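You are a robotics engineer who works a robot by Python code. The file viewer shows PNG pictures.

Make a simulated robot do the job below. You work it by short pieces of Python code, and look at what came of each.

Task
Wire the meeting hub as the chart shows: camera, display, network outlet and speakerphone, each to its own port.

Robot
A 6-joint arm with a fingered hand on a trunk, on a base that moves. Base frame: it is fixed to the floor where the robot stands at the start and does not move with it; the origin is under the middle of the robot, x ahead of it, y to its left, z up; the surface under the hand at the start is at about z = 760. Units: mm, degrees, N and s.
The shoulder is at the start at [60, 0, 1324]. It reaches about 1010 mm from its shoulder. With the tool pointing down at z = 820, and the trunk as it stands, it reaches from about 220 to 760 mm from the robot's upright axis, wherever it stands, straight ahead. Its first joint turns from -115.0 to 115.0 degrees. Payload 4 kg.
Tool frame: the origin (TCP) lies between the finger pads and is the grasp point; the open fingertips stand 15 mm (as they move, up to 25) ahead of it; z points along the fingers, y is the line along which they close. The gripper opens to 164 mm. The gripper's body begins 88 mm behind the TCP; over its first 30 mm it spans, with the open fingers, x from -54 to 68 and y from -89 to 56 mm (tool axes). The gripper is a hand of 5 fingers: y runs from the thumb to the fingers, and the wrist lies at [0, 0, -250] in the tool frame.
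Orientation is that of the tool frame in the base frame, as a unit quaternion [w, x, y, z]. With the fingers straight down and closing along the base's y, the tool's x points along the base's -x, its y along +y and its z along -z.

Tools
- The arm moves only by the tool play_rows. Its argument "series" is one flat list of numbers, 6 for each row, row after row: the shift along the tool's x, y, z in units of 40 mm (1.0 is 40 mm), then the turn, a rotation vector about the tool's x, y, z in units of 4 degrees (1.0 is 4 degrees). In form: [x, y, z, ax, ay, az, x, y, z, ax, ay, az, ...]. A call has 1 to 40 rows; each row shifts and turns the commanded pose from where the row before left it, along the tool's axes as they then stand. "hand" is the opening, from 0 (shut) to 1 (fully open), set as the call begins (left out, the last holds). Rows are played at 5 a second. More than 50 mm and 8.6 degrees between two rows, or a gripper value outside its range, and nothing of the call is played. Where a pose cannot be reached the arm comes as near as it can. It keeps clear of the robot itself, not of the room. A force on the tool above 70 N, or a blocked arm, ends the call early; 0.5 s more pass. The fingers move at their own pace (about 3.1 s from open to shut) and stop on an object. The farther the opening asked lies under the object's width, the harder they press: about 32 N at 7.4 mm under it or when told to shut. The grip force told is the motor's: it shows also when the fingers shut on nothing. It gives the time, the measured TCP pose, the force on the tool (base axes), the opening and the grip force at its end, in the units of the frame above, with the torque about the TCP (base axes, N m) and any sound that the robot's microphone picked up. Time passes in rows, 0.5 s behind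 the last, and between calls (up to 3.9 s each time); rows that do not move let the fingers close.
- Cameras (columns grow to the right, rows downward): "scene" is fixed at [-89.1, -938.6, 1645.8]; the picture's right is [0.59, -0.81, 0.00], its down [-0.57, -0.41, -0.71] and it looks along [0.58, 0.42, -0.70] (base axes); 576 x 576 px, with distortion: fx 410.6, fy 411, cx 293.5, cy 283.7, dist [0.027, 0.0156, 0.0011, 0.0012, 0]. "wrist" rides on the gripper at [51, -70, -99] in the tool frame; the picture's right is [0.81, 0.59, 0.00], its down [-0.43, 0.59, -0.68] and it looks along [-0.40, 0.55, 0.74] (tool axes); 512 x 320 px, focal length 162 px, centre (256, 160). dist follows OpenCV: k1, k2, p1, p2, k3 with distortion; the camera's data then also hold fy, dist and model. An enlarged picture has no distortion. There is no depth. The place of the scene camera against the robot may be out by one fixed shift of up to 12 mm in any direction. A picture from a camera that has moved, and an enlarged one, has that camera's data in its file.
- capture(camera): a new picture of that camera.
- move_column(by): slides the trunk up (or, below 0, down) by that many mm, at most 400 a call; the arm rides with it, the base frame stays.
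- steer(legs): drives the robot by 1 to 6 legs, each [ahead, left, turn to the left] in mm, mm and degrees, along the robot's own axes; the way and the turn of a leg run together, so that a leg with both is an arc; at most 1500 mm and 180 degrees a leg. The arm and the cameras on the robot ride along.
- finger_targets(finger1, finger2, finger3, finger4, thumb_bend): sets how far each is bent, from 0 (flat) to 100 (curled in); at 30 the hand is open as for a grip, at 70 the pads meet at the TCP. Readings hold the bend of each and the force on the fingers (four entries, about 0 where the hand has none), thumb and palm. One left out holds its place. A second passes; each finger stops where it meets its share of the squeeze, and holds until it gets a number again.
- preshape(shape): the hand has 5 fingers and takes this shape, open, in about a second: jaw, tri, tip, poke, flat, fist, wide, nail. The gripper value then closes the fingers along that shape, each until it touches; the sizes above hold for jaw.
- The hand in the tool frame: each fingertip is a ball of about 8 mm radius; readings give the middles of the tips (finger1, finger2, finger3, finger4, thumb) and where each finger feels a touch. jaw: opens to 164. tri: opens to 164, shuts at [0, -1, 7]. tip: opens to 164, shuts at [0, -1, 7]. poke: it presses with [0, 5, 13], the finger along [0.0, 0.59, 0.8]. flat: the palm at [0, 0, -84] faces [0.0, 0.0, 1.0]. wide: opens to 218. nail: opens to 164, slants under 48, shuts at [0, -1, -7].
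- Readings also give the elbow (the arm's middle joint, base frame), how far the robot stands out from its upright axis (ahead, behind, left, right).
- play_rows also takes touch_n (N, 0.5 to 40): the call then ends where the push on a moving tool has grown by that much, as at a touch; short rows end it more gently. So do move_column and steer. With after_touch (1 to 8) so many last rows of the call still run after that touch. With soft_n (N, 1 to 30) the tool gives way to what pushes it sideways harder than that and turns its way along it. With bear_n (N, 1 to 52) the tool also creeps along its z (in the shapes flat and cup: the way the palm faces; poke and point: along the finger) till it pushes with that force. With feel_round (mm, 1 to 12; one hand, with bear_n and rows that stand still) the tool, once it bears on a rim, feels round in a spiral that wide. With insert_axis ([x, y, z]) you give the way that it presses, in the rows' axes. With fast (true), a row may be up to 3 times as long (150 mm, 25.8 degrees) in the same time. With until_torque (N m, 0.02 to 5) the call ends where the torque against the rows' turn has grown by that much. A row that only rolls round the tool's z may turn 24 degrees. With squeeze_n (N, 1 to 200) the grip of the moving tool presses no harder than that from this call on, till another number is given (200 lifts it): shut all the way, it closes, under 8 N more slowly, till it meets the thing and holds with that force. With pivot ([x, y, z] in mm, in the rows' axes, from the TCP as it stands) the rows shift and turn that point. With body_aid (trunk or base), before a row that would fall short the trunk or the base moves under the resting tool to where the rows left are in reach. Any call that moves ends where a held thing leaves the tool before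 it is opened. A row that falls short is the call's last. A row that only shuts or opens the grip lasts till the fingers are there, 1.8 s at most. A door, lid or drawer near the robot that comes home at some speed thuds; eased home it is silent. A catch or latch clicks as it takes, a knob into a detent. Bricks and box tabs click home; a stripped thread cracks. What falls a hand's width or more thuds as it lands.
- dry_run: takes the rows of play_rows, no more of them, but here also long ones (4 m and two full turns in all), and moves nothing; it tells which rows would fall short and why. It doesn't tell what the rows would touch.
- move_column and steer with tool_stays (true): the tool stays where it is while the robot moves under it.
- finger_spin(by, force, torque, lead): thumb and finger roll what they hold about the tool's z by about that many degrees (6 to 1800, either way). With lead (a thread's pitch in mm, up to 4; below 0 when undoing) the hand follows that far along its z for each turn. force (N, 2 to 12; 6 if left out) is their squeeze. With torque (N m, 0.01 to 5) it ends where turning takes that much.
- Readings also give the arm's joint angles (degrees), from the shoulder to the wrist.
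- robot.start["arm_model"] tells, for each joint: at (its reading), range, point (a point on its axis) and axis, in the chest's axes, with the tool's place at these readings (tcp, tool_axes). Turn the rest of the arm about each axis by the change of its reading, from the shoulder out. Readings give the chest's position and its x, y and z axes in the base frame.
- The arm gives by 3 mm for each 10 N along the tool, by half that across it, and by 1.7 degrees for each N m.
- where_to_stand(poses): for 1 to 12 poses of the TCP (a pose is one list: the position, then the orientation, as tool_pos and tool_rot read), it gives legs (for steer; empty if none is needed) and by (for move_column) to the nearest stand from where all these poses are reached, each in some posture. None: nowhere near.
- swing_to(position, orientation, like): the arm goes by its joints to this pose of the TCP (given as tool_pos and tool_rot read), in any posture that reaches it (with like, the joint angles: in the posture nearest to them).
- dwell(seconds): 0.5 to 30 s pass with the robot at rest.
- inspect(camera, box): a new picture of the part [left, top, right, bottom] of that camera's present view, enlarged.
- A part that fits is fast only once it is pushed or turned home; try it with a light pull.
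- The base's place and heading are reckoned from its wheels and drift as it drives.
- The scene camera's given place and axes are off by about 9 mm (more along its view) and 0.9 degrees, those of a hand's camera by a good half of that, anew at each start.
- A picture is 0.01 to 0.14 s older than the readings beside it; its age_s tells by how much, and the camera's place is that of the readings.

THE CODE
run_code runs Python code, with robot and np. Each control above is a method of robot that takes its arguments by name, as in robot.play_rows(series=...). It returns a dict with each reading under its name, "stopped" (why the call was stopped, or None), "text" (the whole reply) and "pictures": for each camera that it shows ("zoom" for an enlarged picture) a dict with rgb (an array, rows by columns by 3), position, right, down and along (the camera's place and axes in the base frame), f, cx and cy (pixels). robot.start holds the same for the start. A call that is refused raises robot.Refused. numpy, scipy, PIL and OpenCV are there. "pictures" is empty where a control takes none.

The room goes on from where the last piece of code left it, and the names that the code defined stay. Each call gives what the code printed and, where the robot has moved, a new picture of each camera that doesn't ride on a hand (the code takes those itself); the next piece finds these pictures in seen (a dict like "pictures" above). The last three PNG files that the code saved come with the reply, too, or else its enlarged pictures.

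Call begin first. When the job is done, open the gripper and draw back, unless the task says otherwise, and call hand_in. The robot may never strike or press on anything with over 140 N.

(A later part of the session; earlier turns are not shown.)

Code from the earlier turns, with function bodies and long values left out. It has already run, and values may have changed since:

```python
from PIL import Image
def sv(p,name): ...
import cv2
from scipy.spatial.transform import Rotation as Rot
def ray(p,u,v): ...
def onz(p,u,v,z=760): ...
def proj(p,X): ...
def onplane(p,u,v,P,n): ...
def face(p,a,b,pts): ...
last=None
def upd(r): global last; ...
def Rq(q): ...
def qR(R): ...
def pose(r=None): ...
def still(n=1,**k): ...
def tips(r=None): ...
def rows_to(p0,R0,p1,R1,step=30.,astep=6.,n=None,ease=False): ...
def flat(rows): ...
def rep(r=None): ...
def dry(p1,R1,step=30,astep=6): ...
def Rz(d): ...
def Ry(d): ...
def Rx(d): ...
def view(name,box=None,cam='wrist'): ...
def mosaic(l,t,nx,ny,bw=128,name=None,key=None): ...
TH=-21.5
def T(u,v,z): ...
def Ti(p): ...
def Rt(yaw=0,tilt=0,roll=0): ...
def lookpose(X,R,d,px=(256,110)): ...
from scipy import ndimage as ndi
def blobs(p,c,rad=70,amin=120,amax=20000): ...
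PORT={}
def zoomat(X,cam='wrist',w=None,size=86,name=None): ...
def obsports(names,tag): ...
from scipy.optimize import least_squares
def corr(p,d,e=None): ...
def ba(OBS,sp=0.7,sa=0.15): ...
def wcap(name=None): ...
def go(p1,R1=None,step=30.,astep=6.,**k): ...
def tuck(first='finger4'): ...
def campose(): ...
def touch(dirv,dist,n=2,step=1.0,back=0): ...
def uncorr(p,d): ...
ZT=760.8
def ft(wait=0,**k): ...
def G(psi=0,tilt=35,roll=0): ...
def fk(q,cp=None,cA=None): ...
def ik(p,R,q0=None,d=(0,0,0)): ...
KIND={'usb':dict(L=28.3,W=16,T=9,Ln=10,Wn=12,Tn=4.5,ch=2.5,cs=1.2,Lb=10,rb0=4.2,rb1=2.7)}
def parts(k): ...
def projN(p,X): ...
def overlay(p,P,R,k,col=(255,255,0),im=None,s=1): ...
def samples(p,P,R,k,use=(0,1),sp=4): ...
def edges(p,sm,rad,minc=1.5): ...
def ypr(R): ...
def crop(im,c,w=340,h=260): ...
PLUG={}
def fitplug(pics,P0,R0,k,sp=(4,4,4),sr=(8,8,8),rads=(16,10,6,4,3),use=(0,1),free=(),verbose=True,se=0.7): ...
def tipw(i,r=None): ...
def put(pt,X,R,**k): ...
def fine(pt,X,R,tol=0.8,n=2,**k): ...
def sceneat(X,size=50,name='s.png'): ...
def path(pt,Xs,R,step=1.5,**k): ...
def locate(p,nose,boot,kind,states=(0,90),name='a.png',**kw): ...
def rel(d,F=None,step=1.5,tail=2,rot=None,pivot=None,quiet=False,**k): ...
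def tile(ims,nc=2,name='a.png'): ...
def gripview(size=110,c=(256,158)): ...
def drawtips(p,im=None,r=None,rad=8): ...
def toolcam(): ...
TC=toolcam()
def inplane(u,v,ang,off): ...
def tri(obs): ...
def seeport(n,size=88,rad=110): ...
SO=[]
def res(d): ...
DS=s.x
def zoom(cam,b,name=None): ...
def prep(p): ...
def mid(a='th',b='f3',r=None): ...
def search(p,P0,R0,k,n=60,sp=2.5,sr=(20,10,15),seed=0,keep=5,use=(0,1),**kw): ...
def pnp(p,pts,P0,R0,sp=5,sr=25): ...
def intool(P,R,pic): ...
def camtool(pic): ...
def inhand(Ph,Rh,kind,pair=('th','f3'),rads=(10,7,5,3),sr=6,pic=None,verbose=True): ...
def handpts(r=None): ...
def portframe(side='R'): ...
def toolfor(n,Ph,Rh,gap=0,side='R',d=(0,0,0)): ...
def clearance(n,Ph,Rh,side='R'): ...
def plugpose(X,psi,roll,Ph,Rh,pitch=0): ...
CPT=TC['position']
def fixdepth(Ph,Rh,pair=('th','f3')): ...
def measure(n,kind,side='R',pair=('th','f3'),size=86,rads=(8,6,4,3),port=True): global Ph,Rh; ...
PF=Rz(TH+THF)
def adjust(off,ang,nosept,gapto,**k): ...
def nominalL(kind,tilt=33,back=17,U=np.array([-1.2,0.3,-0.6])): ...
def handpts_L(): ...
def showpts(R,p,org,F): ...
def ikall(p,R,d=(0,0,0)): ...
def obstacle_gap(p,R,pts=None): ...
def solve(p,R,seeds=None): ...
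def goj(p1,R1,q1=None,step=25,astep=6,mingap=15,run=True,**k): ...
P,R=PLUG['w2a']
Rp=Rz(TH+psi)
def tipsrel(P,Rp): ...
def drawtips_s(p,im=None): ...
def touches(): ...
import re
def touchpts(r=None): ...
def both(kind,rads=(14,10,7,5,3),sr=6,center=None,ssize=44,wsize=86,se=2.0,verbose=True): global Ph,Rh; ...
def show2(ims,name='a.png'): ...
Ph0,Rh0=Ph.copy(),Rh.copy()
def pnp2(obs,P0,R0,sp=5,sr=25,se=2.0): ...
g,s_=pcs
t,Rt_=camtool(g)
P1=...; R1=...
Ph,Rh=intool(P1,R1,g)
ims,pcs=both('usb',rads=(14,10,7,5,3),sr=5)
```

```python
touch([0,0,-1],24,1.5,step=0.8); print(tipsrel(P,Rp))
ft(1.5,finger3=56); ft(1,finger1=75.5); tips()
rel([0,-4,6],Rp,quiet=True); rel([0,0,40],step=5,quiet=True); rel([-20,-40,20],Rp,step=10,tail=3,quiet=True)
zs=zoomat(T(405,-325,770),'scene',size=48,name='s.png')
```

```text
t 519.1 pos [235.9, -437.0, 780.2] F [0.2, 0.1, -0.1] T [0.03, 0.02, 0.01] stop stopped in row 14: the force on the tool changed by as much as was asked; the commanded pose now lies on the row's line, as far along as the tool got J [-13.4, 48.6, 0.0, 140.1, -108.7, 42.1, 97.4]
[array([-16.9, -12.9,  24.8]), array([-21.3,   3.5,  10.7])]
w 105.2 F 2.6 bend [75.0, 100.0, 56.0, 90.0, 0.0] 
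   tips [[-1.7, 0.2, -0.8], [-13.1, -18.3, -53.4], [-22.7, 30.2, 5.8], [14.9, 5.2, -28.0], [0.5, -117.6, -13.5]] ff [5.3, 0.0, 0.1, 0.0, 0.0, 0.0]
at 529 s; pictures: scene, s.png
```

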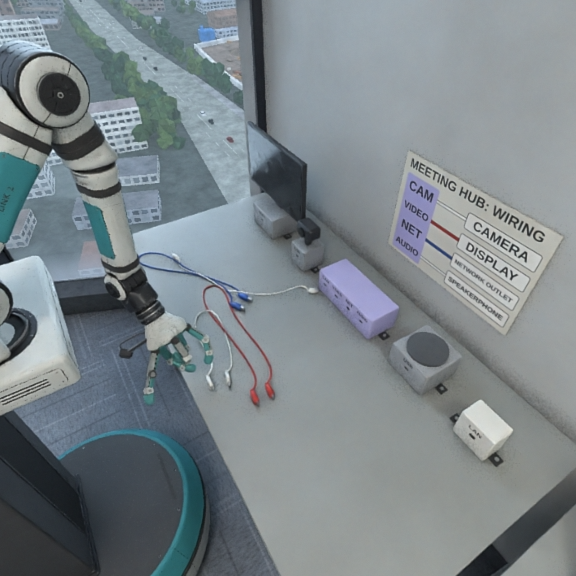

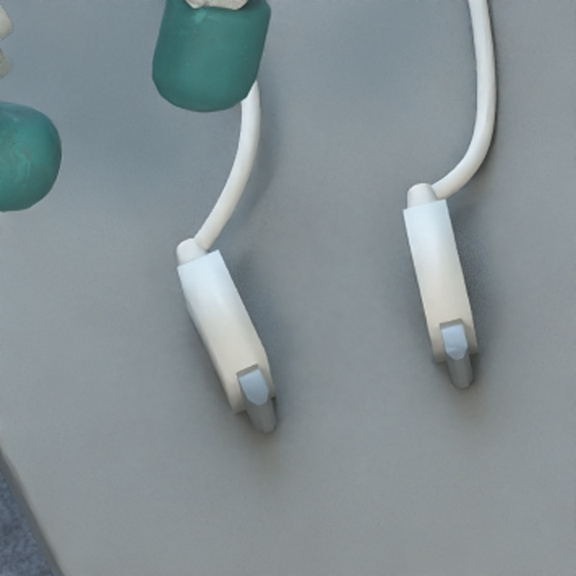

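```python
PLUG['w2a']=locate(zs,(264,416),(189,245),'usb',states=(90,),name='b.png')[:2]
def pickpose(name,kind,back=21,tilt=32,roll=87):
    P,R=PLUG[name]; psi=ypr(R)[0]; Ph_,Rh_=nominalL(kind,tilt=tilt,back=back)
    P=np.array([P[0],P[1],ZT+KIND[kind]['W']/2]); p,Rg=plugpose(P,psi,roll,Ph_,Rh_); return P,Rz(TH+psi),p,Rg
def descend(name,kind,h1=11.0,lat=-2.5,**kw):
    P,Rp,p,Rg=pickpose(name,kind,**kw)
    go(p+[0,0,30]+Rp@[0,lat,0],Rg,step=10,tail=3,quiet=True); a=tipsrel(P,Rp)
    rel([0,0,h1+7-a[0][2]],step=2,touch_n=4,quiet=True)
    if last['stopped']: return False
    a=tipsrel(P,Rp); want=Rp.T@(p+Rg@np.array(last['fingertips'][0])-[P[0],P[1],ZT])
    rel([want[0]-a[0][0],(-KIND[kind]['T']/2-8.7-1.5)-a[0][1],0],Rp,tail=1,quiet=True)
    rel([0,0,h1-a[0][2]],step=1,touch_n=3,tail=3); print(tipsrel(P,Rp),last['finger forces']); return True
def closeon(name,kind,f3=66):
    P,R=PLUG[name]; Rp=Rz(TH+ypr(R)[0]); ft(0.6,finger3=f3); tips(); print(touches(),tipsrel(P,Rp),last['mean force'])
ft(1,finger3=59)
P,Rp,p,Rg=pickpose('w2a','usb'); go(p+[0,0,55],Rg,step=12,quiet=True)
if descend('w2a','usb'):
    closeon('w2a','usb')
    s0=zoomat(P+Rp@[-15,-10,10],'scene',size=50)
    Ph,Rh=intool(P,Rp@Rx(90),gripview())
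    rel([0,0,8],step=2,quiet=True); rel([0,0,17],step=4,tail=3); tips(); print(touches())
    Rh=Rh@Rx(6)
    ims,pcs=both('usb',rads=(18,14,10,7,5,3),sr=6); show2(ims)
```

```text
fit n,inl (89, 81) P [ 389.1 -337.7  768.8] ypr [-93.9  -0.4  91. ] sd [0.07, 0.26, 0.3, 1.38, 0.3, 0.18] {}
Traceback (most recent call last):
  File "code78", line 17, in <module>
    P,Rp,p,Rg=pickpose('w2a','usb'); go(p+[0,0,55],Rg,step=12,quiet=True)
                                     ~~^^^^^^^^^^^^^^^^^^^^^^^^^^^^^^^^^^
  File "code21", line 8, in go
    if not t.startswith('every row'): raise RuntimeError(t)
                                      ^^^^^^^^^^^^^^^^^^^^^
RuntimeError: would fall short: row 2 (row 2: joint 3 at its end (1 is at the shoulder); short by 9.0 mm and 6.0 degrees; the last pose is in reach with the trunk moved by 50.0 mm; with body_aid the robot looks for a place from which the rows are in reach)
fingertips at the last pose, as now bent (base frame): [[237.0, -435.0, 824.0], [217.0, -414.0, 873.0], [266.0, -444.0, 828.0], [234.0, -404.0, 834.0], [122.0, -457.0, 842.0]]
at 531 s; pictures: scene, b.png
```

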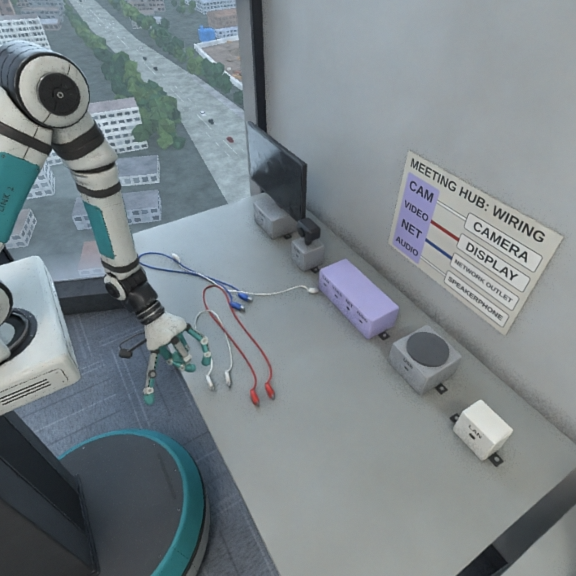

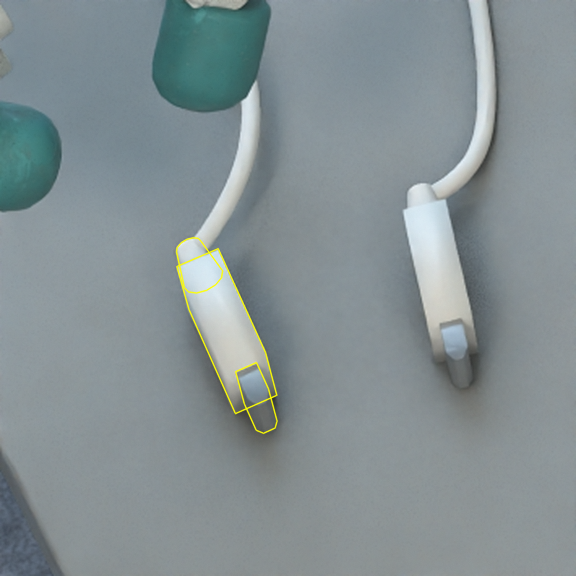

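```python
upd(robot.move_column(by=100,tool_stays=True)); rep()
P,Rp,p,Rg=pickpose('w2a','usb'); go(p+[0,0,55],Rg,step=12,quiet=True)
if descend('w2a','usb'):
    closeon('w2a','usb')
    s0=zoomat(P+Rp@[-15,-10,10],'scene',size=50)
    Ph,Rh=intool(P,Rp@Rx(90),gripview())
    rel([0,0,8],step=2,quiet=True); rel([0,0,17],step=4,tail=3); tips(); print(touches())
    Rh=Rh@Rx(6)
    ims,pcs=both('usb',rads=(18,14,10,7,5,3),sr=6); show2(ims)
```

```text
t 532.8 pos [225.7, -417.5, 833.4] F [-0.3, 0.2, -0.2] T [-0.01, 0.0, 0.02] stop None J [-17.5, 57.9, 0.0, 136.6, -110.4, 43.3, 105.4]
t 540.4 pos [233.9, -428.6, 770.2] F [-0.11, 0.01, 0.06] T [0.0, -0.03, -0.02] stop None J [-14.3, 70.7, 0.0, 130.5, -126.6, 50.9, 109.6]
[array([-23.2, -14.7,   9.7]), array([-27.1,  15.2,  14.3])] [0.2, 0.1, 0.0, 0.0, 0.1, 0.0]
w 103.0 F 8.9 bend [74.0, 100.0, 64.0, 90.0, 0.0] 
   tips [[-0.2, -1.3, 0.5], [-13.1, -18.3, -53.4], [-11.4, 15.4, 7.1], [14.9, 5.2, -28.0], [0.5, -117.6, -13.5]] ff [8.4, 0.1, 9.6, 0.0, 0.0, 0.0]
['touch: [[-2.3, 3.8, 7.5], -, [-7.6, 9.8, 6.5], -, -]'] [array([-21.5, -16.4,  11.6]), array([-22.9,   4.7,  12.6])] [1.13, 0.77, 4.17]
t 545.2 pos [233.4, -428.5, 796.7] F [-0.05, 0.42, -0.29] T [-0.01, 0.0, 0.0] stop None J [-14.5, 66.2, 0.0, 134.1, -125.9, 50.3, 108.7]
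w 103.2 F 8.2 bend [73.0, 100.0, 64.0, 90.0, 0.0] 
   tips [[1.6, -0.9, 2.5], [-13.1, -18.3, -53.4], [-10.4, 14.3, 7.7], [14.9, 5.2, -28.0], [0.5, -117.6, -13.5]] ff [7.5, 0.1, 7.5, 0.0, 0.0, 0.0]
['touch: [[-0.6, 4.4, 7.0], -, [-5.6, 11.5, 6.5], -, -]']
fit n,inl (111, 98) P [ 387.5 -336.7  793.4] ypr [-86.9   0.9 101.5] sd [1.3, 1.4, 1.54, 0.39, 0.67, 0.72] {}
Ph [-14.8  -5.9  18.5] change [ 5.5  6.7 -2. ] touch in plug [array([-20.8,  -1.3,   2. ]), array([-22.1,   0.1,  -6.4])] scene offset [ 5.9 -2.3 -0.6] tool z in plug [ 59. -79. -16.]
at 545 s; pictures: scene, a.png
```

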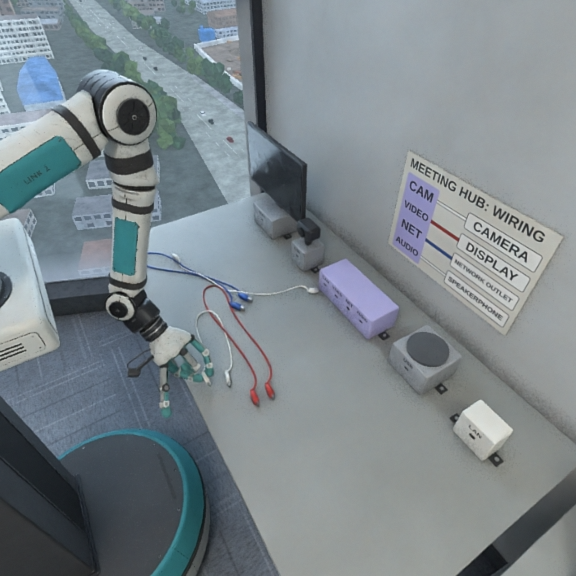

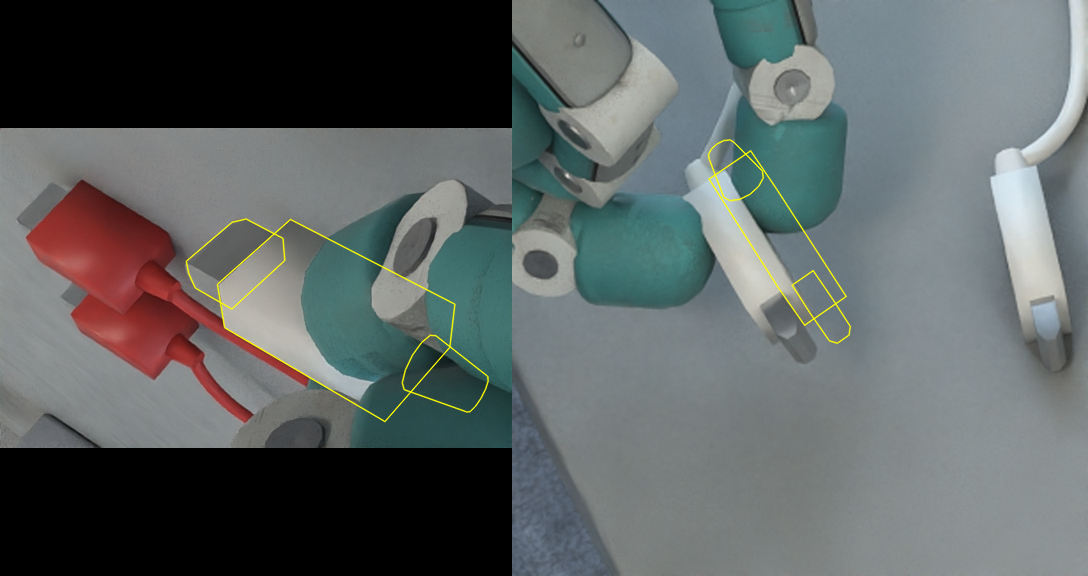

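```python
COL={'usb':(0,1),'hdmi':(1,1),'rj':(2,-1)}
def coarse(p,P,R,kind,rad=45):
    prep(p); k=KIND[kind]; sm=samples(p,P,R,k,(0,1),sp=3); lab=p['lab']; Hh,Ww=lab.shape[:2]
    if 'gx' not in p:
        l2=cv2.GaussianBlur(lab,(0,0),1.3); p['gy'],p['gx']=np.gradient(l2,axis=(0,1))
    q=np.array([s[4] for s in sm]); n=np.array([s[5] for s in sm]); j=np.array([s[0] for s in sm]); ch,sg=COL[kind]
    d=np.arange(-rad,rad+1); DX,DY=np.meshgrid(d,d); sc=np.zeros(DX.shape)
    for qi,ni,ji in zip(q,n,j):
        x=np.clip(int(qi[0])+DX,0,Ww-1); y=np.clip(int(qi[1])+DY,0,Hh-1)
        g=p['gx'][y,x]*ni[0]+p['gy'][y,x]*ni[1]
        v=np.clip(-sg*g[...,ch],0,2.5) if ji==0 else np.clip(np.linalg.norm(g,axis=-1),0,1.5)*2.0
        ins=p['teal'][np.clip(y-int(round(5*ni[1])),0,Hh-1),np.clip(x-int(round(5*ni[0])),0,Ww-1)]
        sc+=v*~ins
    sc*=1-0.15*(DX**2+DY**2)/rad**2
    i=np.unravel_index(np.argmax(sc),sc.shape); z=(P-p['position'])@p['along']
    return (DX[i]*p['right']+DY[i]*p['down'])*z/p['f'],sc[i]
def shifted(p,e):
    q=dict(p); q['position']=p['position']-e; return q
SOFF=np.zeros(3)
def both(kind,rads=(9,7,5,4,3),sr=6,center=None,ssize=44,wsize=86,verbose=True,pics=None,tries=1,crad=40):
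    global Ph,Rh
    k=KIND[kind]
    if pics is None:
        c=proj(TC,Ph+Rh@[-1,0,0]); g=gripview(wsize,(int(round(c[0])),int(round(c[1]))))
        t,Rt_=camtool(g); s_=zoomat(t+Rt_@Ph if center is None else center,'scene',size=ssize)
    else: g,s_=pics; t,Rt_=camtool(g)
    best=None; rng=np.random.default_rng(1)
    for it in range(tries):
        P0,R0=t+Rt_@Ph,Rt_@Rh@Rot.from_rotvec(np.radians(rng.normal(size=3)*7*(it>0))).as_matrix()
        e=[coarse(p,P0,R0,kind,crad)[0] for p in (g,s_)]
        try: P,R,_=fitplug([shifted(g,e[0]),shifted(s_,e[1])],P0,R0,k,sp=(2,2,2),sr=(sr,)*3,rads=rads,se=1.5,verbose=False)
        except ValueError: continue
        E=fitplug.E+np.array(e); q=fitplug.q
        if best is None or q[1]>best[0][1]: best=(q,P,R,E)
    q,P,R,E=best
    ims=[overlay(g,P+E[0],R,k),overlay(s_,P+E[1],R,k)]
    Ph2,Rh2=intool(P+E[0],R,g); tp=[q_ for q_ in touchpts() if q_ is not None]
    if len(tp)==2:
        m=np.mean(tp,0); d=(Ph2-CPT)/np.linalg.norm(Ph2-CPT); sft=((m-Ph2)@Rh2[:,2])/(d@Rh2[:,2]); Ph2=Ph2+d*sft
    if verbose: print('fit',q,'ypr',ypr(R),'change',np.degrees(Rot.from_matrix(Rh.T@Rh2).as_rotvec()),'touch in plug',[Rh2.T@(np.array(q_)-Ph2) for q_ in tp],'tool z in plug',(Rh2[2]*100).round(),'ff',last['finger forces'])
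    Ph,Rh=Ph2,Rh2; both.P=(P+E[0],P+E[1]); both.R=R; both.q=q
    return ims,(g,s_)
ims,pcs=both('usb',pics=pcs,tries=4); show2(ims)
```

```text
fit (193, 174) ypr [-88.1   0.6 101. ] change [-0.6 -1.1  0.6] touch in plug [array([-21.9,   0.2,   4.2]), array([-23.4,   1.6,  -4.2])] tool z in plug [ 57. -80. -18.] ff [7.5, 0.1, 7.5, 0.0, 0.0, 0.0]
at 545 s; pictures: a.png
```

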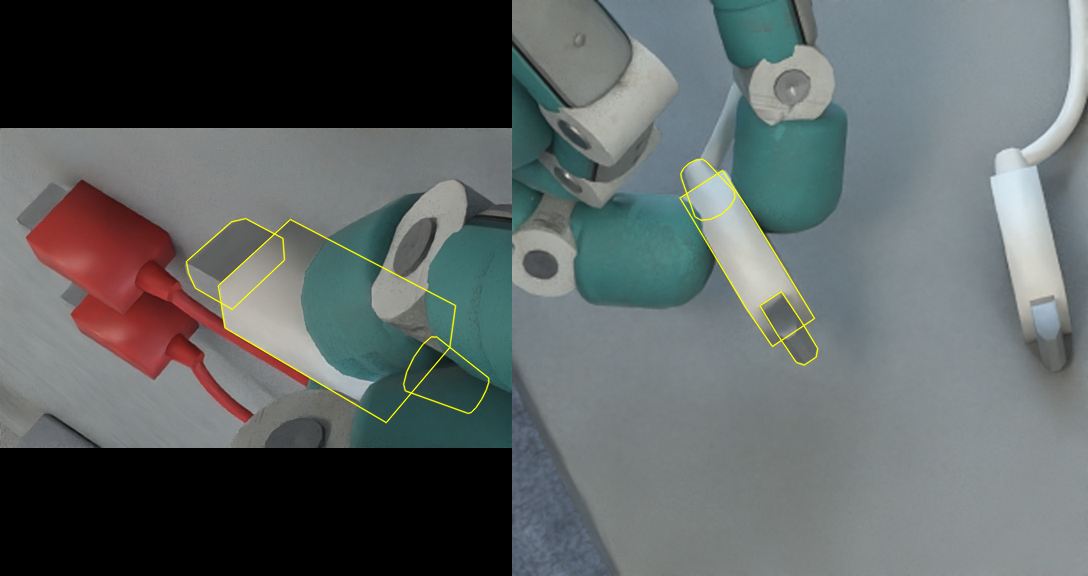

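```python
ft(0.5,finger3=65,finger1=76.3); tips()
ims,pcs=both('usb',tries=3); show2(ims)
```

```text
w 103.9 F 3.3 bend [78.0, 100.0, 62.0, 90.0, 0.0] 
   tips [[-6.1, -0.3, -3.7], [-13.1, -18.3, -53.4], [-14.0, 18.9, 6.9], [14.9, 5.2, -28.0], [0.5, -117.6, -13.5]] ff [3.6, 0.1, 3.6, 0.1, 0.0, 0.0]
fit (83, 64) ypr [-75.6   1.5  97.8] change [-3.4 12.2 -2.9] touch in plug [array([-23.4,   8.7,   4.6]), array([-22.4,   6.8,  -4.6])] tool z in plug [ 64. -76.  -9.] ff [3.6, 0.1, 3.6, 0.1, 0.0, 0.0]
at 548 s; pictures: scene, a.png
```

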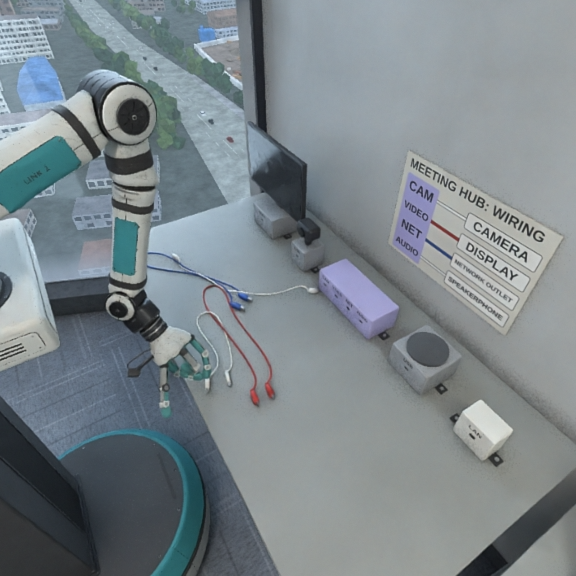

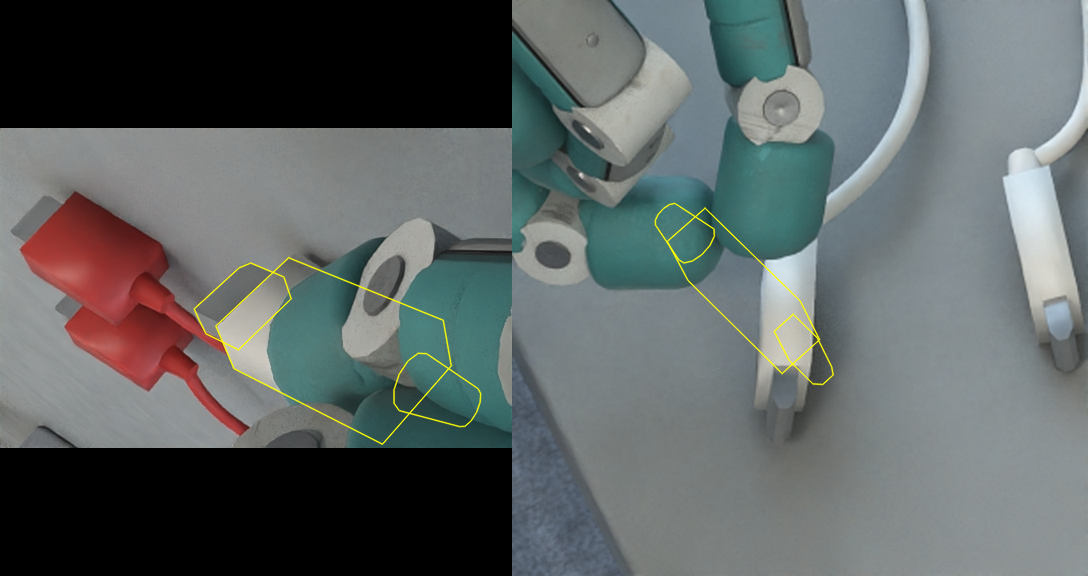

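```python
ft(1.5,finger3=59,finger1=68); rel([-10,-35,30],Rp,step=10,quiet=True); ft(1.5,finger1=76); tips()
zs=zoomat(T(405,-325,770),'scene',size=48,name='s.png')
```

```text
w 104.2 F 0.0 bend [76.0, 100.0, 59.0, 90.0, 0.0] 
   tips [[-2.0, 0.2, -1.5], [-13.1, -18.3, -53.4], [-18.2, 24.6, 5.5], [14.9, 5.2, -28.0], [0.5, -117.6, -13.5]] ff [0.1, 0.0, 0.1, 0.0, 0.0, 0.0]
at 554 s; pictures: scene, s.png
```

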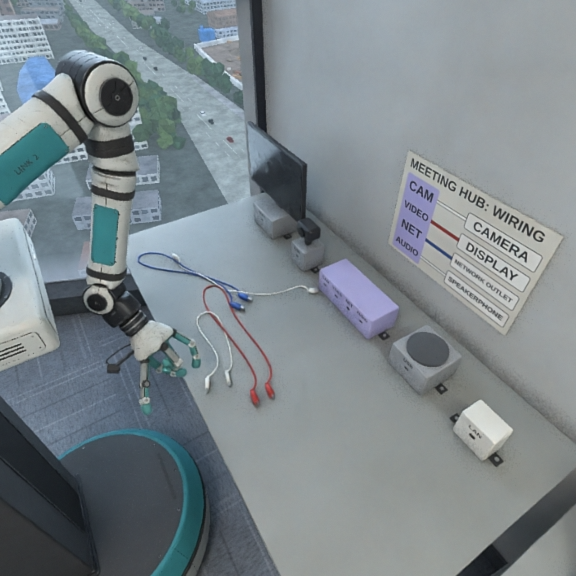

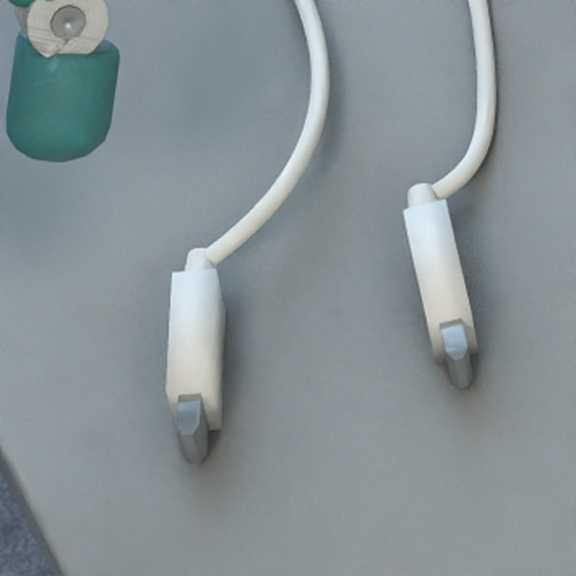

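```python
PLUG['w2a']=locate(zs,(192,445),(198,255),'usb',states=(90,),name='b.png')[:2]
def pick(name,kind,back=18.5,h1=11.8,f3=67,lift=18,**kw):
    global Ph,Rh,pcs
    P,Rp,p,Rg=pickpose(name,kind,back=back,**kw); go(p+[0,0,55],Rg,step=12,quiet=True)
    if not descend(name,kind,h1=h1,back=back,**kw): return
    closeon(name,kind,f3)
    Ph,Rh=intool(P,Rp@Rx(90),_wcap_c())
    rel([0,0,6],step=1.5,quiet=True); rel([0,0,lift-6],step=3,tail=3,quiet=True); tips(); print(touches())
    Rh=Rh@Rx(6)
    ims,pcs=both(kind,tries=4); show2(ims)
def _wcap_c(): return wcap()
pick('w2a','usb')
```

```text
fit n,inl (93, 76) P [ 376.5 -337.5  768.8] ypr [-115.8    0.2   89.2] sd [0.09, 0.27, 0.3, 1.21, 0.57, 0.21] {}
t 563.3 pos [229.9, -429.1, 770.5] F [-0.06, -0.14, 0.15] T [0.0, -0.04, -0.01] stop None J [-16.0, 69.0, 0.0, 123.5, -99.0, 41.5, 102.5]
[array([-18.3, -13.6,  12.5]), array([-21.3,  15.7,  15.6])] [0.1, 0.0, 0.0, 0.0, 0.0, 0.1]
w 104.0 F 5.5 bend [76.0, 100.0, 62.0, 90.0, 0.0] 
   tips [[-2.0, -0.3, -1.1], [-13.1, -18.3, -53.4], [-12.7, 17.0, 10.7], [14.9, 5.2, -28.0], [0.5, -117.6, -13.5]] ff [5.4, 0.0, 6.9, 0.0, 0.0, 0.1]
['touch: [[-2.7, 4.6, 7.4], -, [-9.1, 14.5, 11.6], -, -]'] [array([-17.2, -14.5,  12.2]), array([-16.6,   8.8,   9. ])] [0.33, 1.19, 4.03]
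w 105.5 F 4.8 bend [75.0, 100.0, 62.0, 90.0, 0.0] 
   tips [[-0.1, 0.6, -1.2], [-13.1, -18.3, -53.4], [-11.9, 16.4, 10.9], [14.9, 5.2, -28.0], [0.5, -117.6, -13.5]] ff [4.9, 0.1, 4.7, 0.1, 0.0, 0.0]
['touch: [[-2.1, 6.9, 8.6], -, [-7.6, 13.4, 9.2], -, -]']
fit (135, 104) ypr [-115.2    3.9   91.4] change [-4.6  0.5 -4. ] touch in plug [array([-17.2,  -1.9,   4.1]), array([-18.2,   0.5,  -4.1])] tool z in plug [ 59. -72. -36.] ff [4.9, 0.1, 4.7, 0.1, 0.0, 0.0]
at 568 s; pictures: scene, b.png, a.png
```

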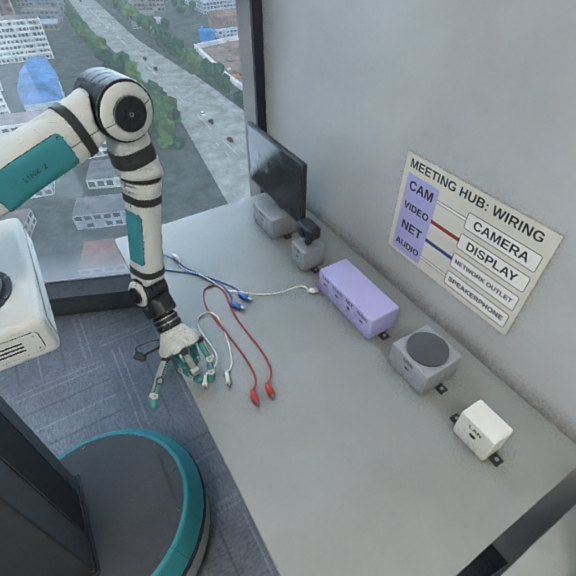

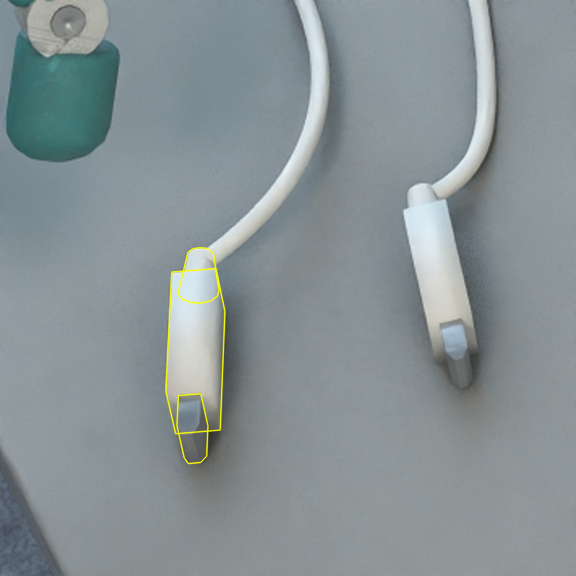

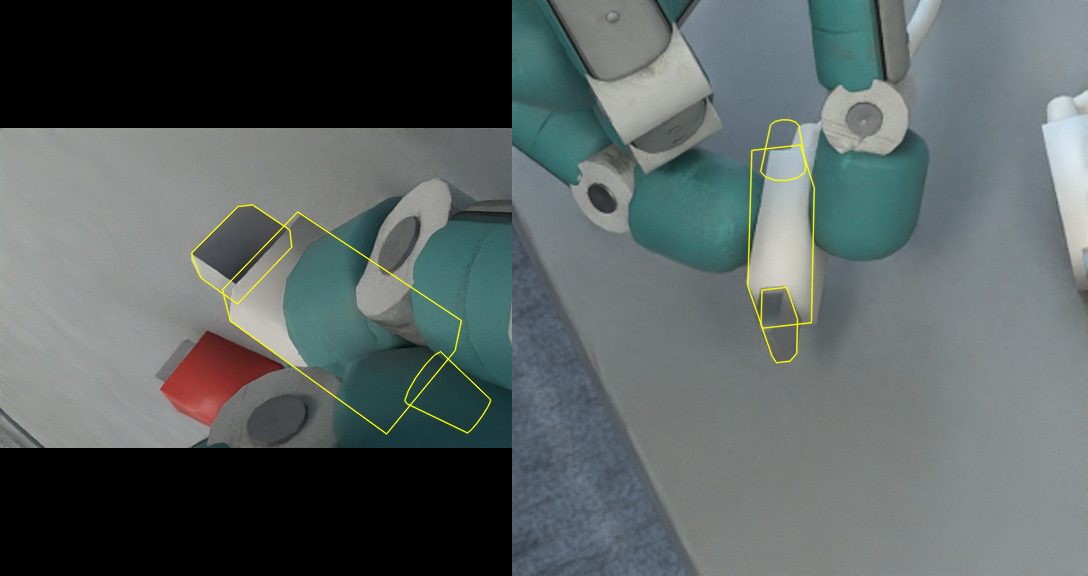

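```python
Rh=Rh@Ry(-6)
ims,pcs=both('usb',pics=pcs,tries=16); show2(ims)
```

```text
fit (166, 158) ypr [-122.2    1.1   97. ] change [ 6.  -0.9  3. ] touch in plug [array([-15.6,  -1.5,   4.1]), array([-17.6,   0.1,  -4.1])] tool z in plug [ 50. -79. -35.] ff [4.9, 0.1, 4.7, 0.1, 0.0, 0.0]
at 568 s; pictures: a.png
```

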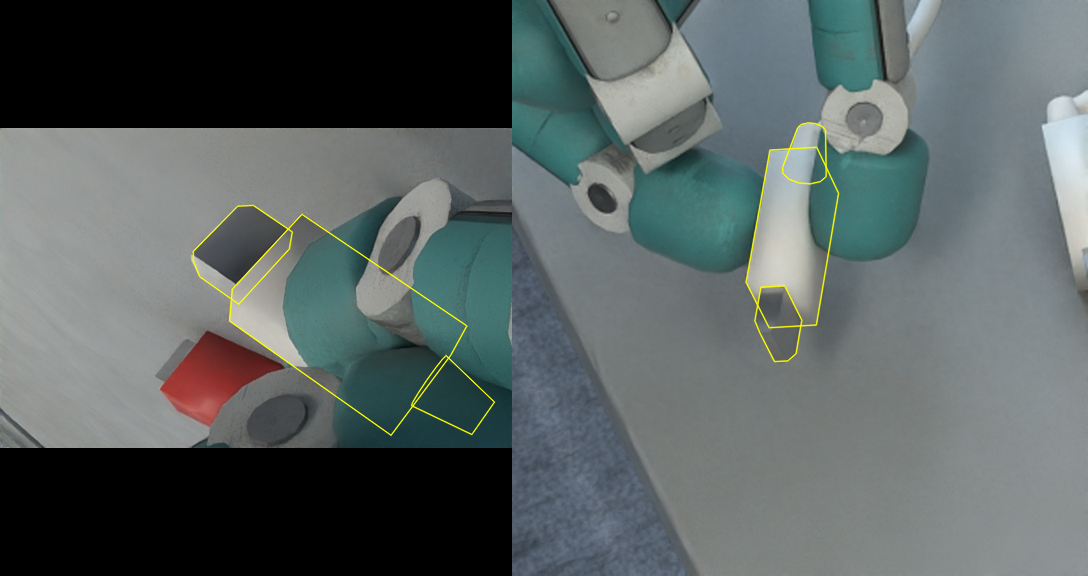

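```python
for dz in (0,-150,-350):
    print(dz,ikall(*toolfor('spk',Ph,Rh,0,'L'),(0,0,dz))[0],ikall(*toolfor('AUDIO',Ph,Rh,0,'L'),(0,0,dz))[0])
WP=[(T(400,-360,835),-115,90),(T(500,-430,850),-75,65),(T(600,-520,855),-35,35),(T(700,-600,850),-5,5)]
q=last['joint angles']
for X_,psi_,r_ in WP:
    p,R=plugpose(X_,psi_,r_,Ph,Rh); q,e=ik(p,R,q); print(q,round(e),obstacle_gap(p,R))
```

```text
0 [11.0, 94.0, 0.0, 49.0, -114.0, 48.0, -81.0, 0] [-5.0, 93.0, 0.0, 53.0, -101.0, 58.0, -82.0, 0]
-150 [11.0, 70.0, 0.0, 72.0, -114.0, 48.0, -82.0, 0] [-5.0, 69.0, 0.0, 75.0, -100.0, 57.0, -84.0, 0]
-350 [11.0, 47.0, 0.0, 82.0, -102.0, 44.0, -99.0, 0] [-5.0, 46.0, 0.0, 85.0, -91.0, 56.0, -100.0, 0]
[ -8.4  54.6   0.  130.6 -98.6  38.3  82.1] 0 (np.float64(66.0), 'f3tip', 'table')
[  8.4  50.    0.  120.  -94.4  27.8  10. ] 0 (np.float64(76.9), 'f3tip', 'table')
[ 13.1  59.1   0.  100.3 -92.2  36.8 -49.6] 0 (np.float64(77.9), 'f3tip', 'table')
[  17.    74.8    0.    82.6 -124.9   50.4  -62.7] 0 (np.float64(55.9), 'f3pip', 'table')
at 568 s; pictures: none, as the robot has not moved
```

```python
def holding(): 
    f=last['finger forces']; return f[0]>1.5 and f[2]>1.5 and np.linalg.norm(np.array(last['fingertips'][0])-last['fingertips'][2])>19
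def carry(WP,step=10,astep=3.5):
    for X_,psi_,r_ in WP:
        p,R=plugpose(X_,psi_,r_,Ph,Rh); go(p,R,step=step,astep=astep,quiet=True)
        print(Ti(X_),last['finger forces'],last['fingertips'][0],last['fingertips'][2],last['ft_force'])
        if last['stopped'] or not holding(): print('STOP'); return False
    return True
if carry(WP):
    ims,pcs=both('usb',tries=6); show2(ims)
```

```text
[ 400. -360.  835.] [4.9, 0.0, 4.8, 0.0, 0.0, 0.0] [-0.1, 0.6, -1.2] [-11.9, 16.4, 10.9] [0.0, -0.1, -0.2]
[ 500. -430.  850.] [4.8, 0.1, 4.7, 0.0, 0.1, 0.0] [0.1, 2.1, -0.6] [-11.9, 16.4, 10.9] [0.7, 0.3, 0.8]
[ 600. -520.  855.] [4.7, 0.0, 4.9, 0.0, 0.1, 0.0] [0.1, 2.1, -0.6] [-12.9, 17.4, 10.8] [-0.9, 0.2, -0.5]
[ 700. -600.  850.] [4.6, 0.0, 4.9, 0.0, 0.0, 0.0] [0.1, 2.1, -0.6] [-12.9, 17.4, 10.8] [0.1, -0.2, -1.7]
fit (145, 123) ypr [-6.3 -8.1  8.7] change [ 3.7 -8.5 -0.3] touch in plug [array([-15.2,  -0.3,   4.6]), array([-17.8,  -1. ,  -4.6])] tool z in plug [ 45. -81. -37.] ff [4.6, 0.0, 4.9, 0.0, 0.0, 0.0]
at 580 s; pictures: scene, a.png
```

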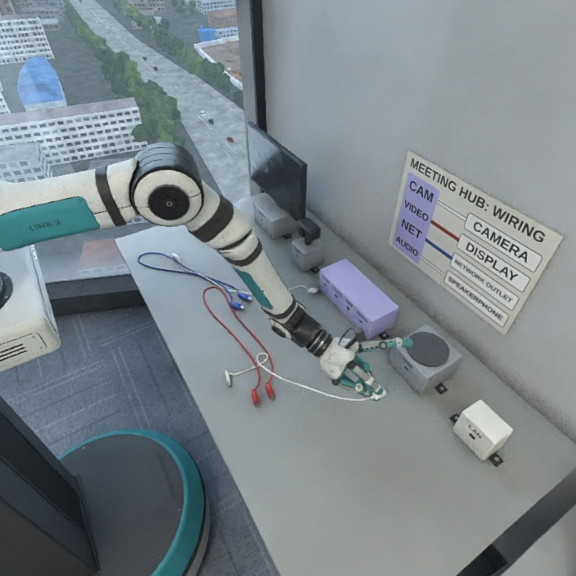

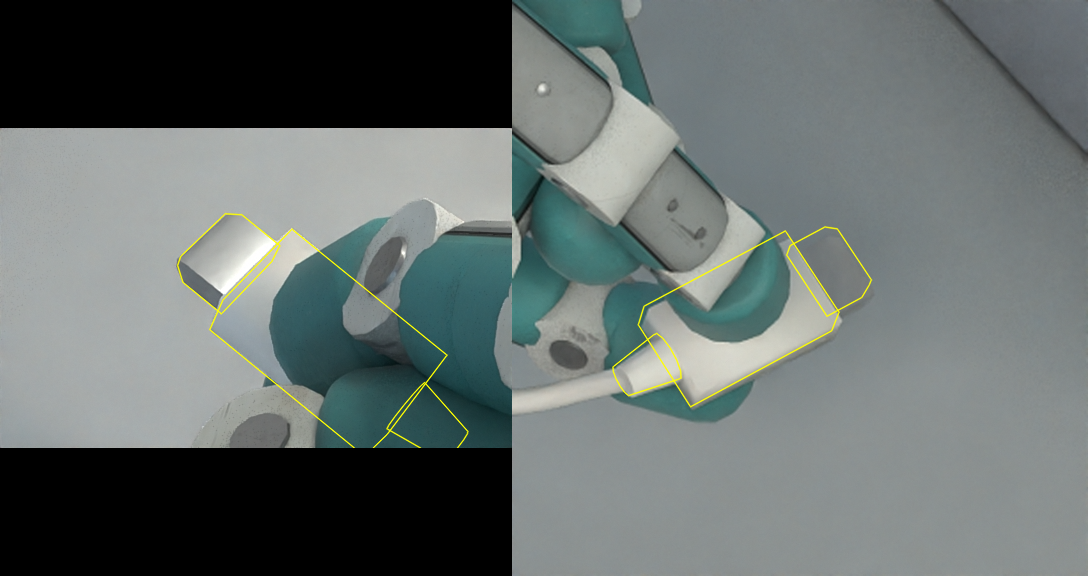

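```python
zoom('scene',[205,325,305,425],'s.png')
```

```text
at 580 s; pictures: s.png
```

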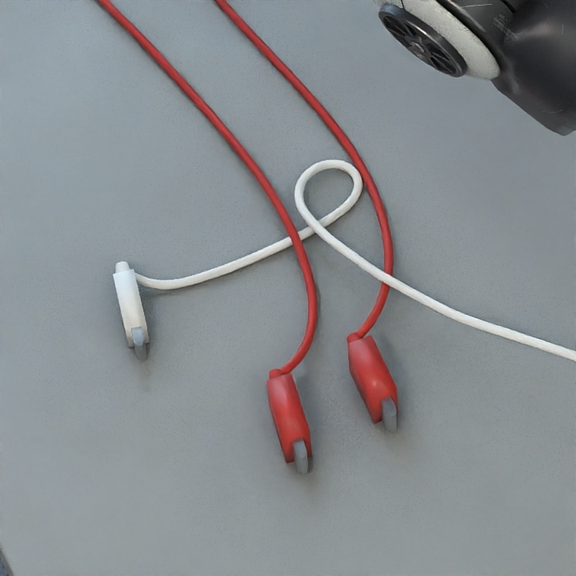

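```python
SPX={n:(corr(p,DS),uv) for n,p,uv in SO}
def scene_port_ray(n):
    p,uv=SPX[n]; return ray(p,*uv)
def closest(o,d,X): return o+d*((X-o)@d)
def measure2(n,kind,tries=3,sr=4,crad=25,verbose=True):
    k=KIND[kind]; w=wcap(); t,Rt_=camtool(w)
    c1=proj(w,t+Rt_@(Ph+Rh@[-6,0,0])); c2=proj(w,PORT[n]); c=(c1+c2)/2
    size=int(max(86,(abs(c1-c2)[1]+32)*1.6))
    g=gripview(size,(int(round(c[0])),int(round(c[1]))))
    s_=zoomat((t+Rt_@(Ph+Rh@[-14,0,0])+PORT[n])/2,'scene',size=40)
    ims,_=both(kind,pics=(g,s_),tries=tries,sr=sr,crad=crad,verbose=verbose)
    R=both.R; noses=[P+R@[k['Ln'],0,0] for P in both.P]
    b=blobs(g,proj(g,PORT[n]),rad=45,amin=150); rays=[ray(g,*b[0][1]) if b else None,scene_port_ray(n)]
    if b: cv2.drawMarker(ims[0],tuple(int(x) for x in b[0][1]),(255,0,0),0,10)
    A=np.zeros((3,3)); B=np.zeros(3)
    for pic,ry,N in zip((g,s_),rays,noses):
        Xp=closest(*ry,PORT[n]) if ry else PORT[n]; wgt=1 if ry else 0.02
        o=pic['position']; d=(N-o)/np.linalg.norm(N-o); M=(np.eye(3)-np.outer(d,d))*wgt; A+=M; B+=M@(o-Xp)
    r=np.linalg.solve(A,B); off=PF.T@r
    resid=[]
    for pic,ry,N in zip((g,s_),rays,noses):
        if ry: o=pic['position']; d=(N-o)/np.linalg.norm(N-o); X_=closest(*ry,PORT[n])+r; resid.append(round(float(np.linalg.norm(X_-closest(o,d,X_))),2))
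    cv2.drawMarker(ims[1],tuple(int(x) for x in proj(s_,closest(*rays[1],PORT[n]))),(255,0,0),0,10)
    ang=np.degrees(Rot.from_matrix(PF.T@R).as_rotvec())
    t,Rt_=camtool(g); offk=PF.T@(t+Rt_@(Ph+Rh@[k['Ln'],0,0])-PORT[n])
    print('nose-port',off,'resid',resid,'port seen',bool(b),'| kin',offk,'| roll,pitch,yaw',ang)
    show2(ims); return off,ang,Ph+Rh@[k['Ln'],0,0]
ims,pcs=both('usb',pics=pcs,tries=8,sr=4)
p,R=toolfor('spk',Ph,Rh,60,'L',d=(0,0,15)); print(obstacle_gap(p,R)); go(p,R,step=6,astep=2,quiet=True)
p,R=toolfor('spk',Ph,Rh,27,'L',d=(0,0,2)); go(p,R,step=3,astep=2,touch_n=5,tail=3)
off,ang,npt=measure2('spk','usb',tries=6,crad=40)
```

```text
fit (146, 122) ypr [-6.  -8.   9.5] change [0.8 0.1 0.2] touch in plug [array([-15.2,  -0.2,   4.6]), array([-17.7,  -1. ,  -4.6])] tool z in plug [ 45. -82. -36.] ff [4.6, 0.0, 4.9, 0.0, 0.0, 0.0]
(np.float64(23.6), 'f3pip', 'table')
t 586.5 pos [511.3, -801.0, 819.7] F [-0.07, 0.24, -0.34] T [-0.04, 0.0, -0.01] stop None J [11.0, 91.1, 0.0, 55.1, -112.8, 50.7, -88.6]
   err [ 0.1 -0.1  0.3] [ 0.1 -0.   0.1]
fit (164, 154) ypr [-1.2  3.5 -0.1] change [-0.1  3.5 -1. ] touch in plug [array([-14.7,  -0.1,   4.6]), array([-17.1,  -0. ,  -4.6])] tool z in plug [ 49. -81. -33.] ff [4.7, 0.1, 4.8, 0.0, 0.0, 0.0]
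nose-port [-16.7  -0.8  -0.1] resid [0.02] port seen False | kin [-18.1   0.8   1.7] | roll,pitch,yaw [-0.   3.5 -1. ]
at 587 s; pictures: scene, a.png
```

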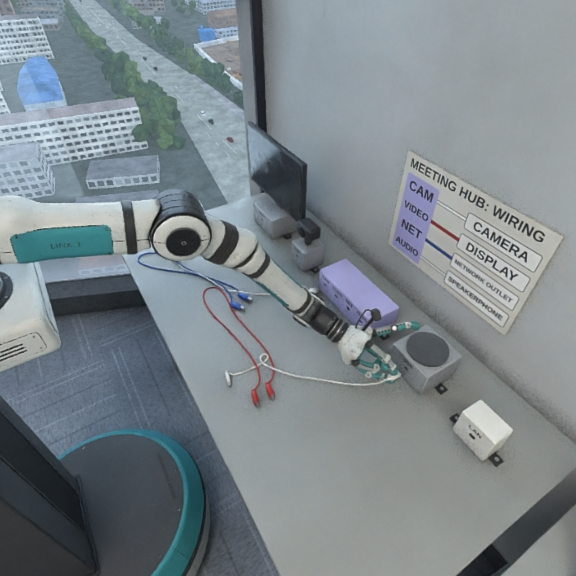

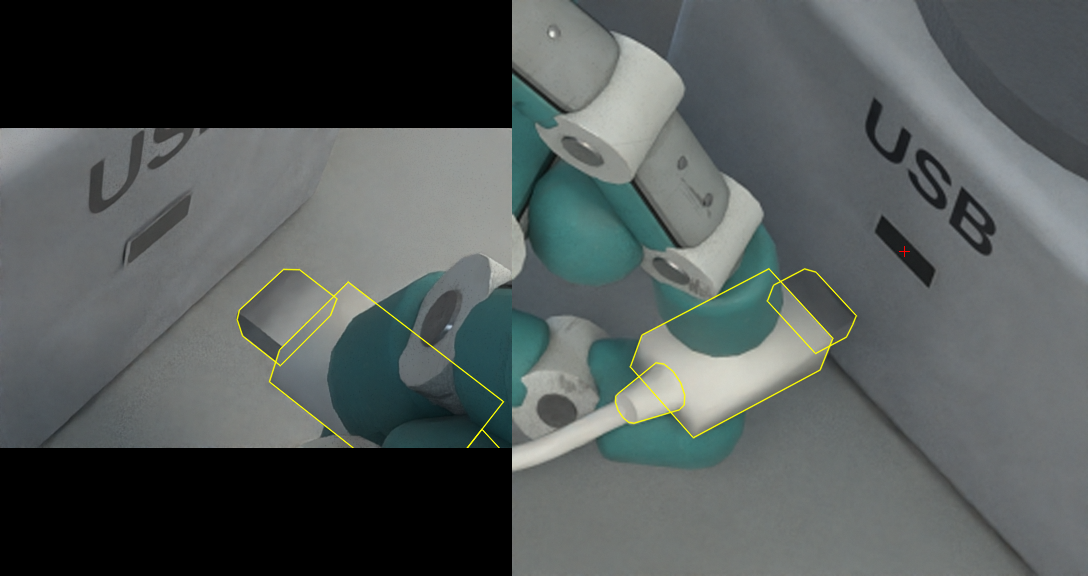

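```python
PSZ=dict(AUDIO=(13.1,5.5),CAM=(13.1,5.5),spk=(13.1,5.5),camera=(13.1,5.5),VIDEO=(15.1,5.6),display=(15.1,5.6),NET=(12.8,8.8),LAN=(12.8,8.8))
def portquad(p,n,X=None):
    X=PORT[n] if X is None else X; w,h=PSZ[n]; return projN(p,np.array([X+PF@[0,a*w/2,b*h/2] for a,b in ((-1,-1),(1,-1),(1,1),(-1,1))]))
def findport(p,n,rad=30):
    prep(p); L=p['lab'][...,0]; Q=portquad(p,n); c=proj(p,PORT[n]); gy,gx=np.gradient(cv2.GaussianBlur(L,(0,0),0.8)); Hh,Ww=L.shape
    d=np.arange(-rad,rad+1); DX,DY=np.meshgrid(d,d); sc=np.zeros(DX.shape)
    for a,b in zip(Q,np.roll(Q,-1,0)):
        e=b-a; l=np.linalg.norm(e); nr=np.array([e[1],-e[0]])/l
        if nr@((a+b)/2-c)<0: nr=-nr
        for t in np.linspace(.1,.9,max(8,int(l/3))):
            q=a+t*e-.5; co=[q[1]+DY,q[0]+DX]
            g=ndi.map_coordinates(gx,co,order=1)*nr[0]+ndi.map_coordinates(gy,co,order=1)*nr[1]; sc+=np.sign(g)*np.sqrt(abs(g))
    i,j=np.unravel_index(np.argmax(sc[1:-1,1:-1]),(2*rad-1,)*2); i+=1; j+=1
    f=lambda a,b,c_:0.5*(a-c_)/(a-2*b+c_)
    s=np.array([DX[i,j]+f(*sc[i,j-1:j+2]),DY[i,j]+f(*sc[i-1:i+2,j])]); return c+s,Q+s
def measure2(n,kind,tries=3,sr=4,crad=25,verbose=True,wport=True):
    k=KIND[kind]; w=wcap(); t,Rt_=camtool(w)
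    c1=proj(w,t+Rt_@(Ph+Rh@[-6,0,0])); c2=proj(w,PORT[n]); c=(c1+c2)/2
    size=int(max(86,(abs(c1-c2)[1]+32)*1.6))
    g=gripview(size,(int(round(c[0])),int(round(c[1]))))
    s_=zoomat((t+Rt_@(Ph+Rh@[-14,0,0])+PORT[n])/2,'scene',size=40)
    ims,_=both(kind,pics=(g,s_),tries=tries,sr=sr,crad=crad,verbose=verbose)
    R=both.R; noses=[P+R@[k['Ln'],0,0] for P in both.P]; rays=[None,scene_port_ray(n)]
    if wport:
        uv,Q=findport(g,n); rays[0]=ray(g,*uv); cv2.polylines(ims[0],[np.round((Q-.5)*16).astype(np.int32)],True,(255,0,0),1,cv2.LINE_AA,4)
    A=np.zeros((3,3)); B=np.zeros(3)
    for pic,ry,N in zip((g,s_),rays,noses):
        Xp=closest(*ry,PORT[n]) if ry else PORT[n]; wgt=1 if ry else 0.02
        o=pic['position']; d=(N-o)/np.linalg.norm(N-o); M=(np.eye(3)-np.outer(d,d))*wgt; A+=M; B+=M@(o-Xp)
    r=np.linalg.solve(A,B); off=PF.T@r; resid=[]
    for pic,ry,N in zip((g,s_),rays,noses):
        if ry: o=pic['position']; d=(N-o)/np.linalg.norm(N-o); X_=closest(*ry,PORT[n])+r; resid.append(round(float(np.linalg.norm(X_-closest(o,d,X_))),2))
    cv2.polylines(ims[1],[np.round((portquad(s_,n,closest(*rays[1],PORT[n]))-.5)*16).astype(np.int32)],True,(255,0,0),1,cv2.LINE_AA,4)
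    ang=np.degrees(Rot.from_matrix(PF.T@R).as_rotvec())
    t,Rt_=camtool(g); offk=PF.T@(t+Rt_@(Ph+Rh@[k['Ln'],0,0])-PORT[n])
    print('nose-port',off,'resid',resid,'| kin',offk,'| roll,pitch,yaw',ang)
    show2(ims); measure2.pics=(g,s_); return off,ang,Ph+Rh@[k['Ln'],0,0]
off,ang,npt=measure2('spk','usb')
adjust(off,ang,npt,6,touch_n=3)
off,ang,npt=measure2('spk','usb')
```

```text
fit (162, 155) ypr [-1.2  3.6 -0.3] change [-0.2  0.1  0. ] touch in plug [array([-14.7,  -0.1,   4.6]), array([-17.1,   0. ,  -4.6])] tool z in plug [ 49. -81. -33.] ff [4.7, 0.1, 4.8, 0.0, 0.0, 0.0]
nose-port [-17.9  -1.4   1.5] resid [0.21, 0.21] | kin [-18.1   0.8   1.7] | roll,pitch,yaw [-0.3  3.6 -1. ]
t 588.7 pos [523.3, -804.7, 817.2] F [0.04, 0.05, -0.05] T [0.0, -0.02, 0.0] stop None J [11.1, 93.2, 0.0, 52.0, -115.0, 50.4, -85.5]
fit (174, 166) ypr [-0.7  0.6 -0.2] change [-0.2  0.1 -0.3] touch in plug [array([-15.9,  -0.2,   4.4]), array([-16.7,  -0.5,  -4.4])] tool z in plug [ 49. -80. -34.] ff [4.7, 0.0, 4.8, 0.0, 0.1, 0.1]
nose-port [-5.7 -0.6 -0.2] resid [0.11, 0.11] | kin [-5.9  1.5 -0.6] | roll,pitch,yaw [-0.2  0.6 -0.5]
at 589 s; pictures: scene, a.png
```

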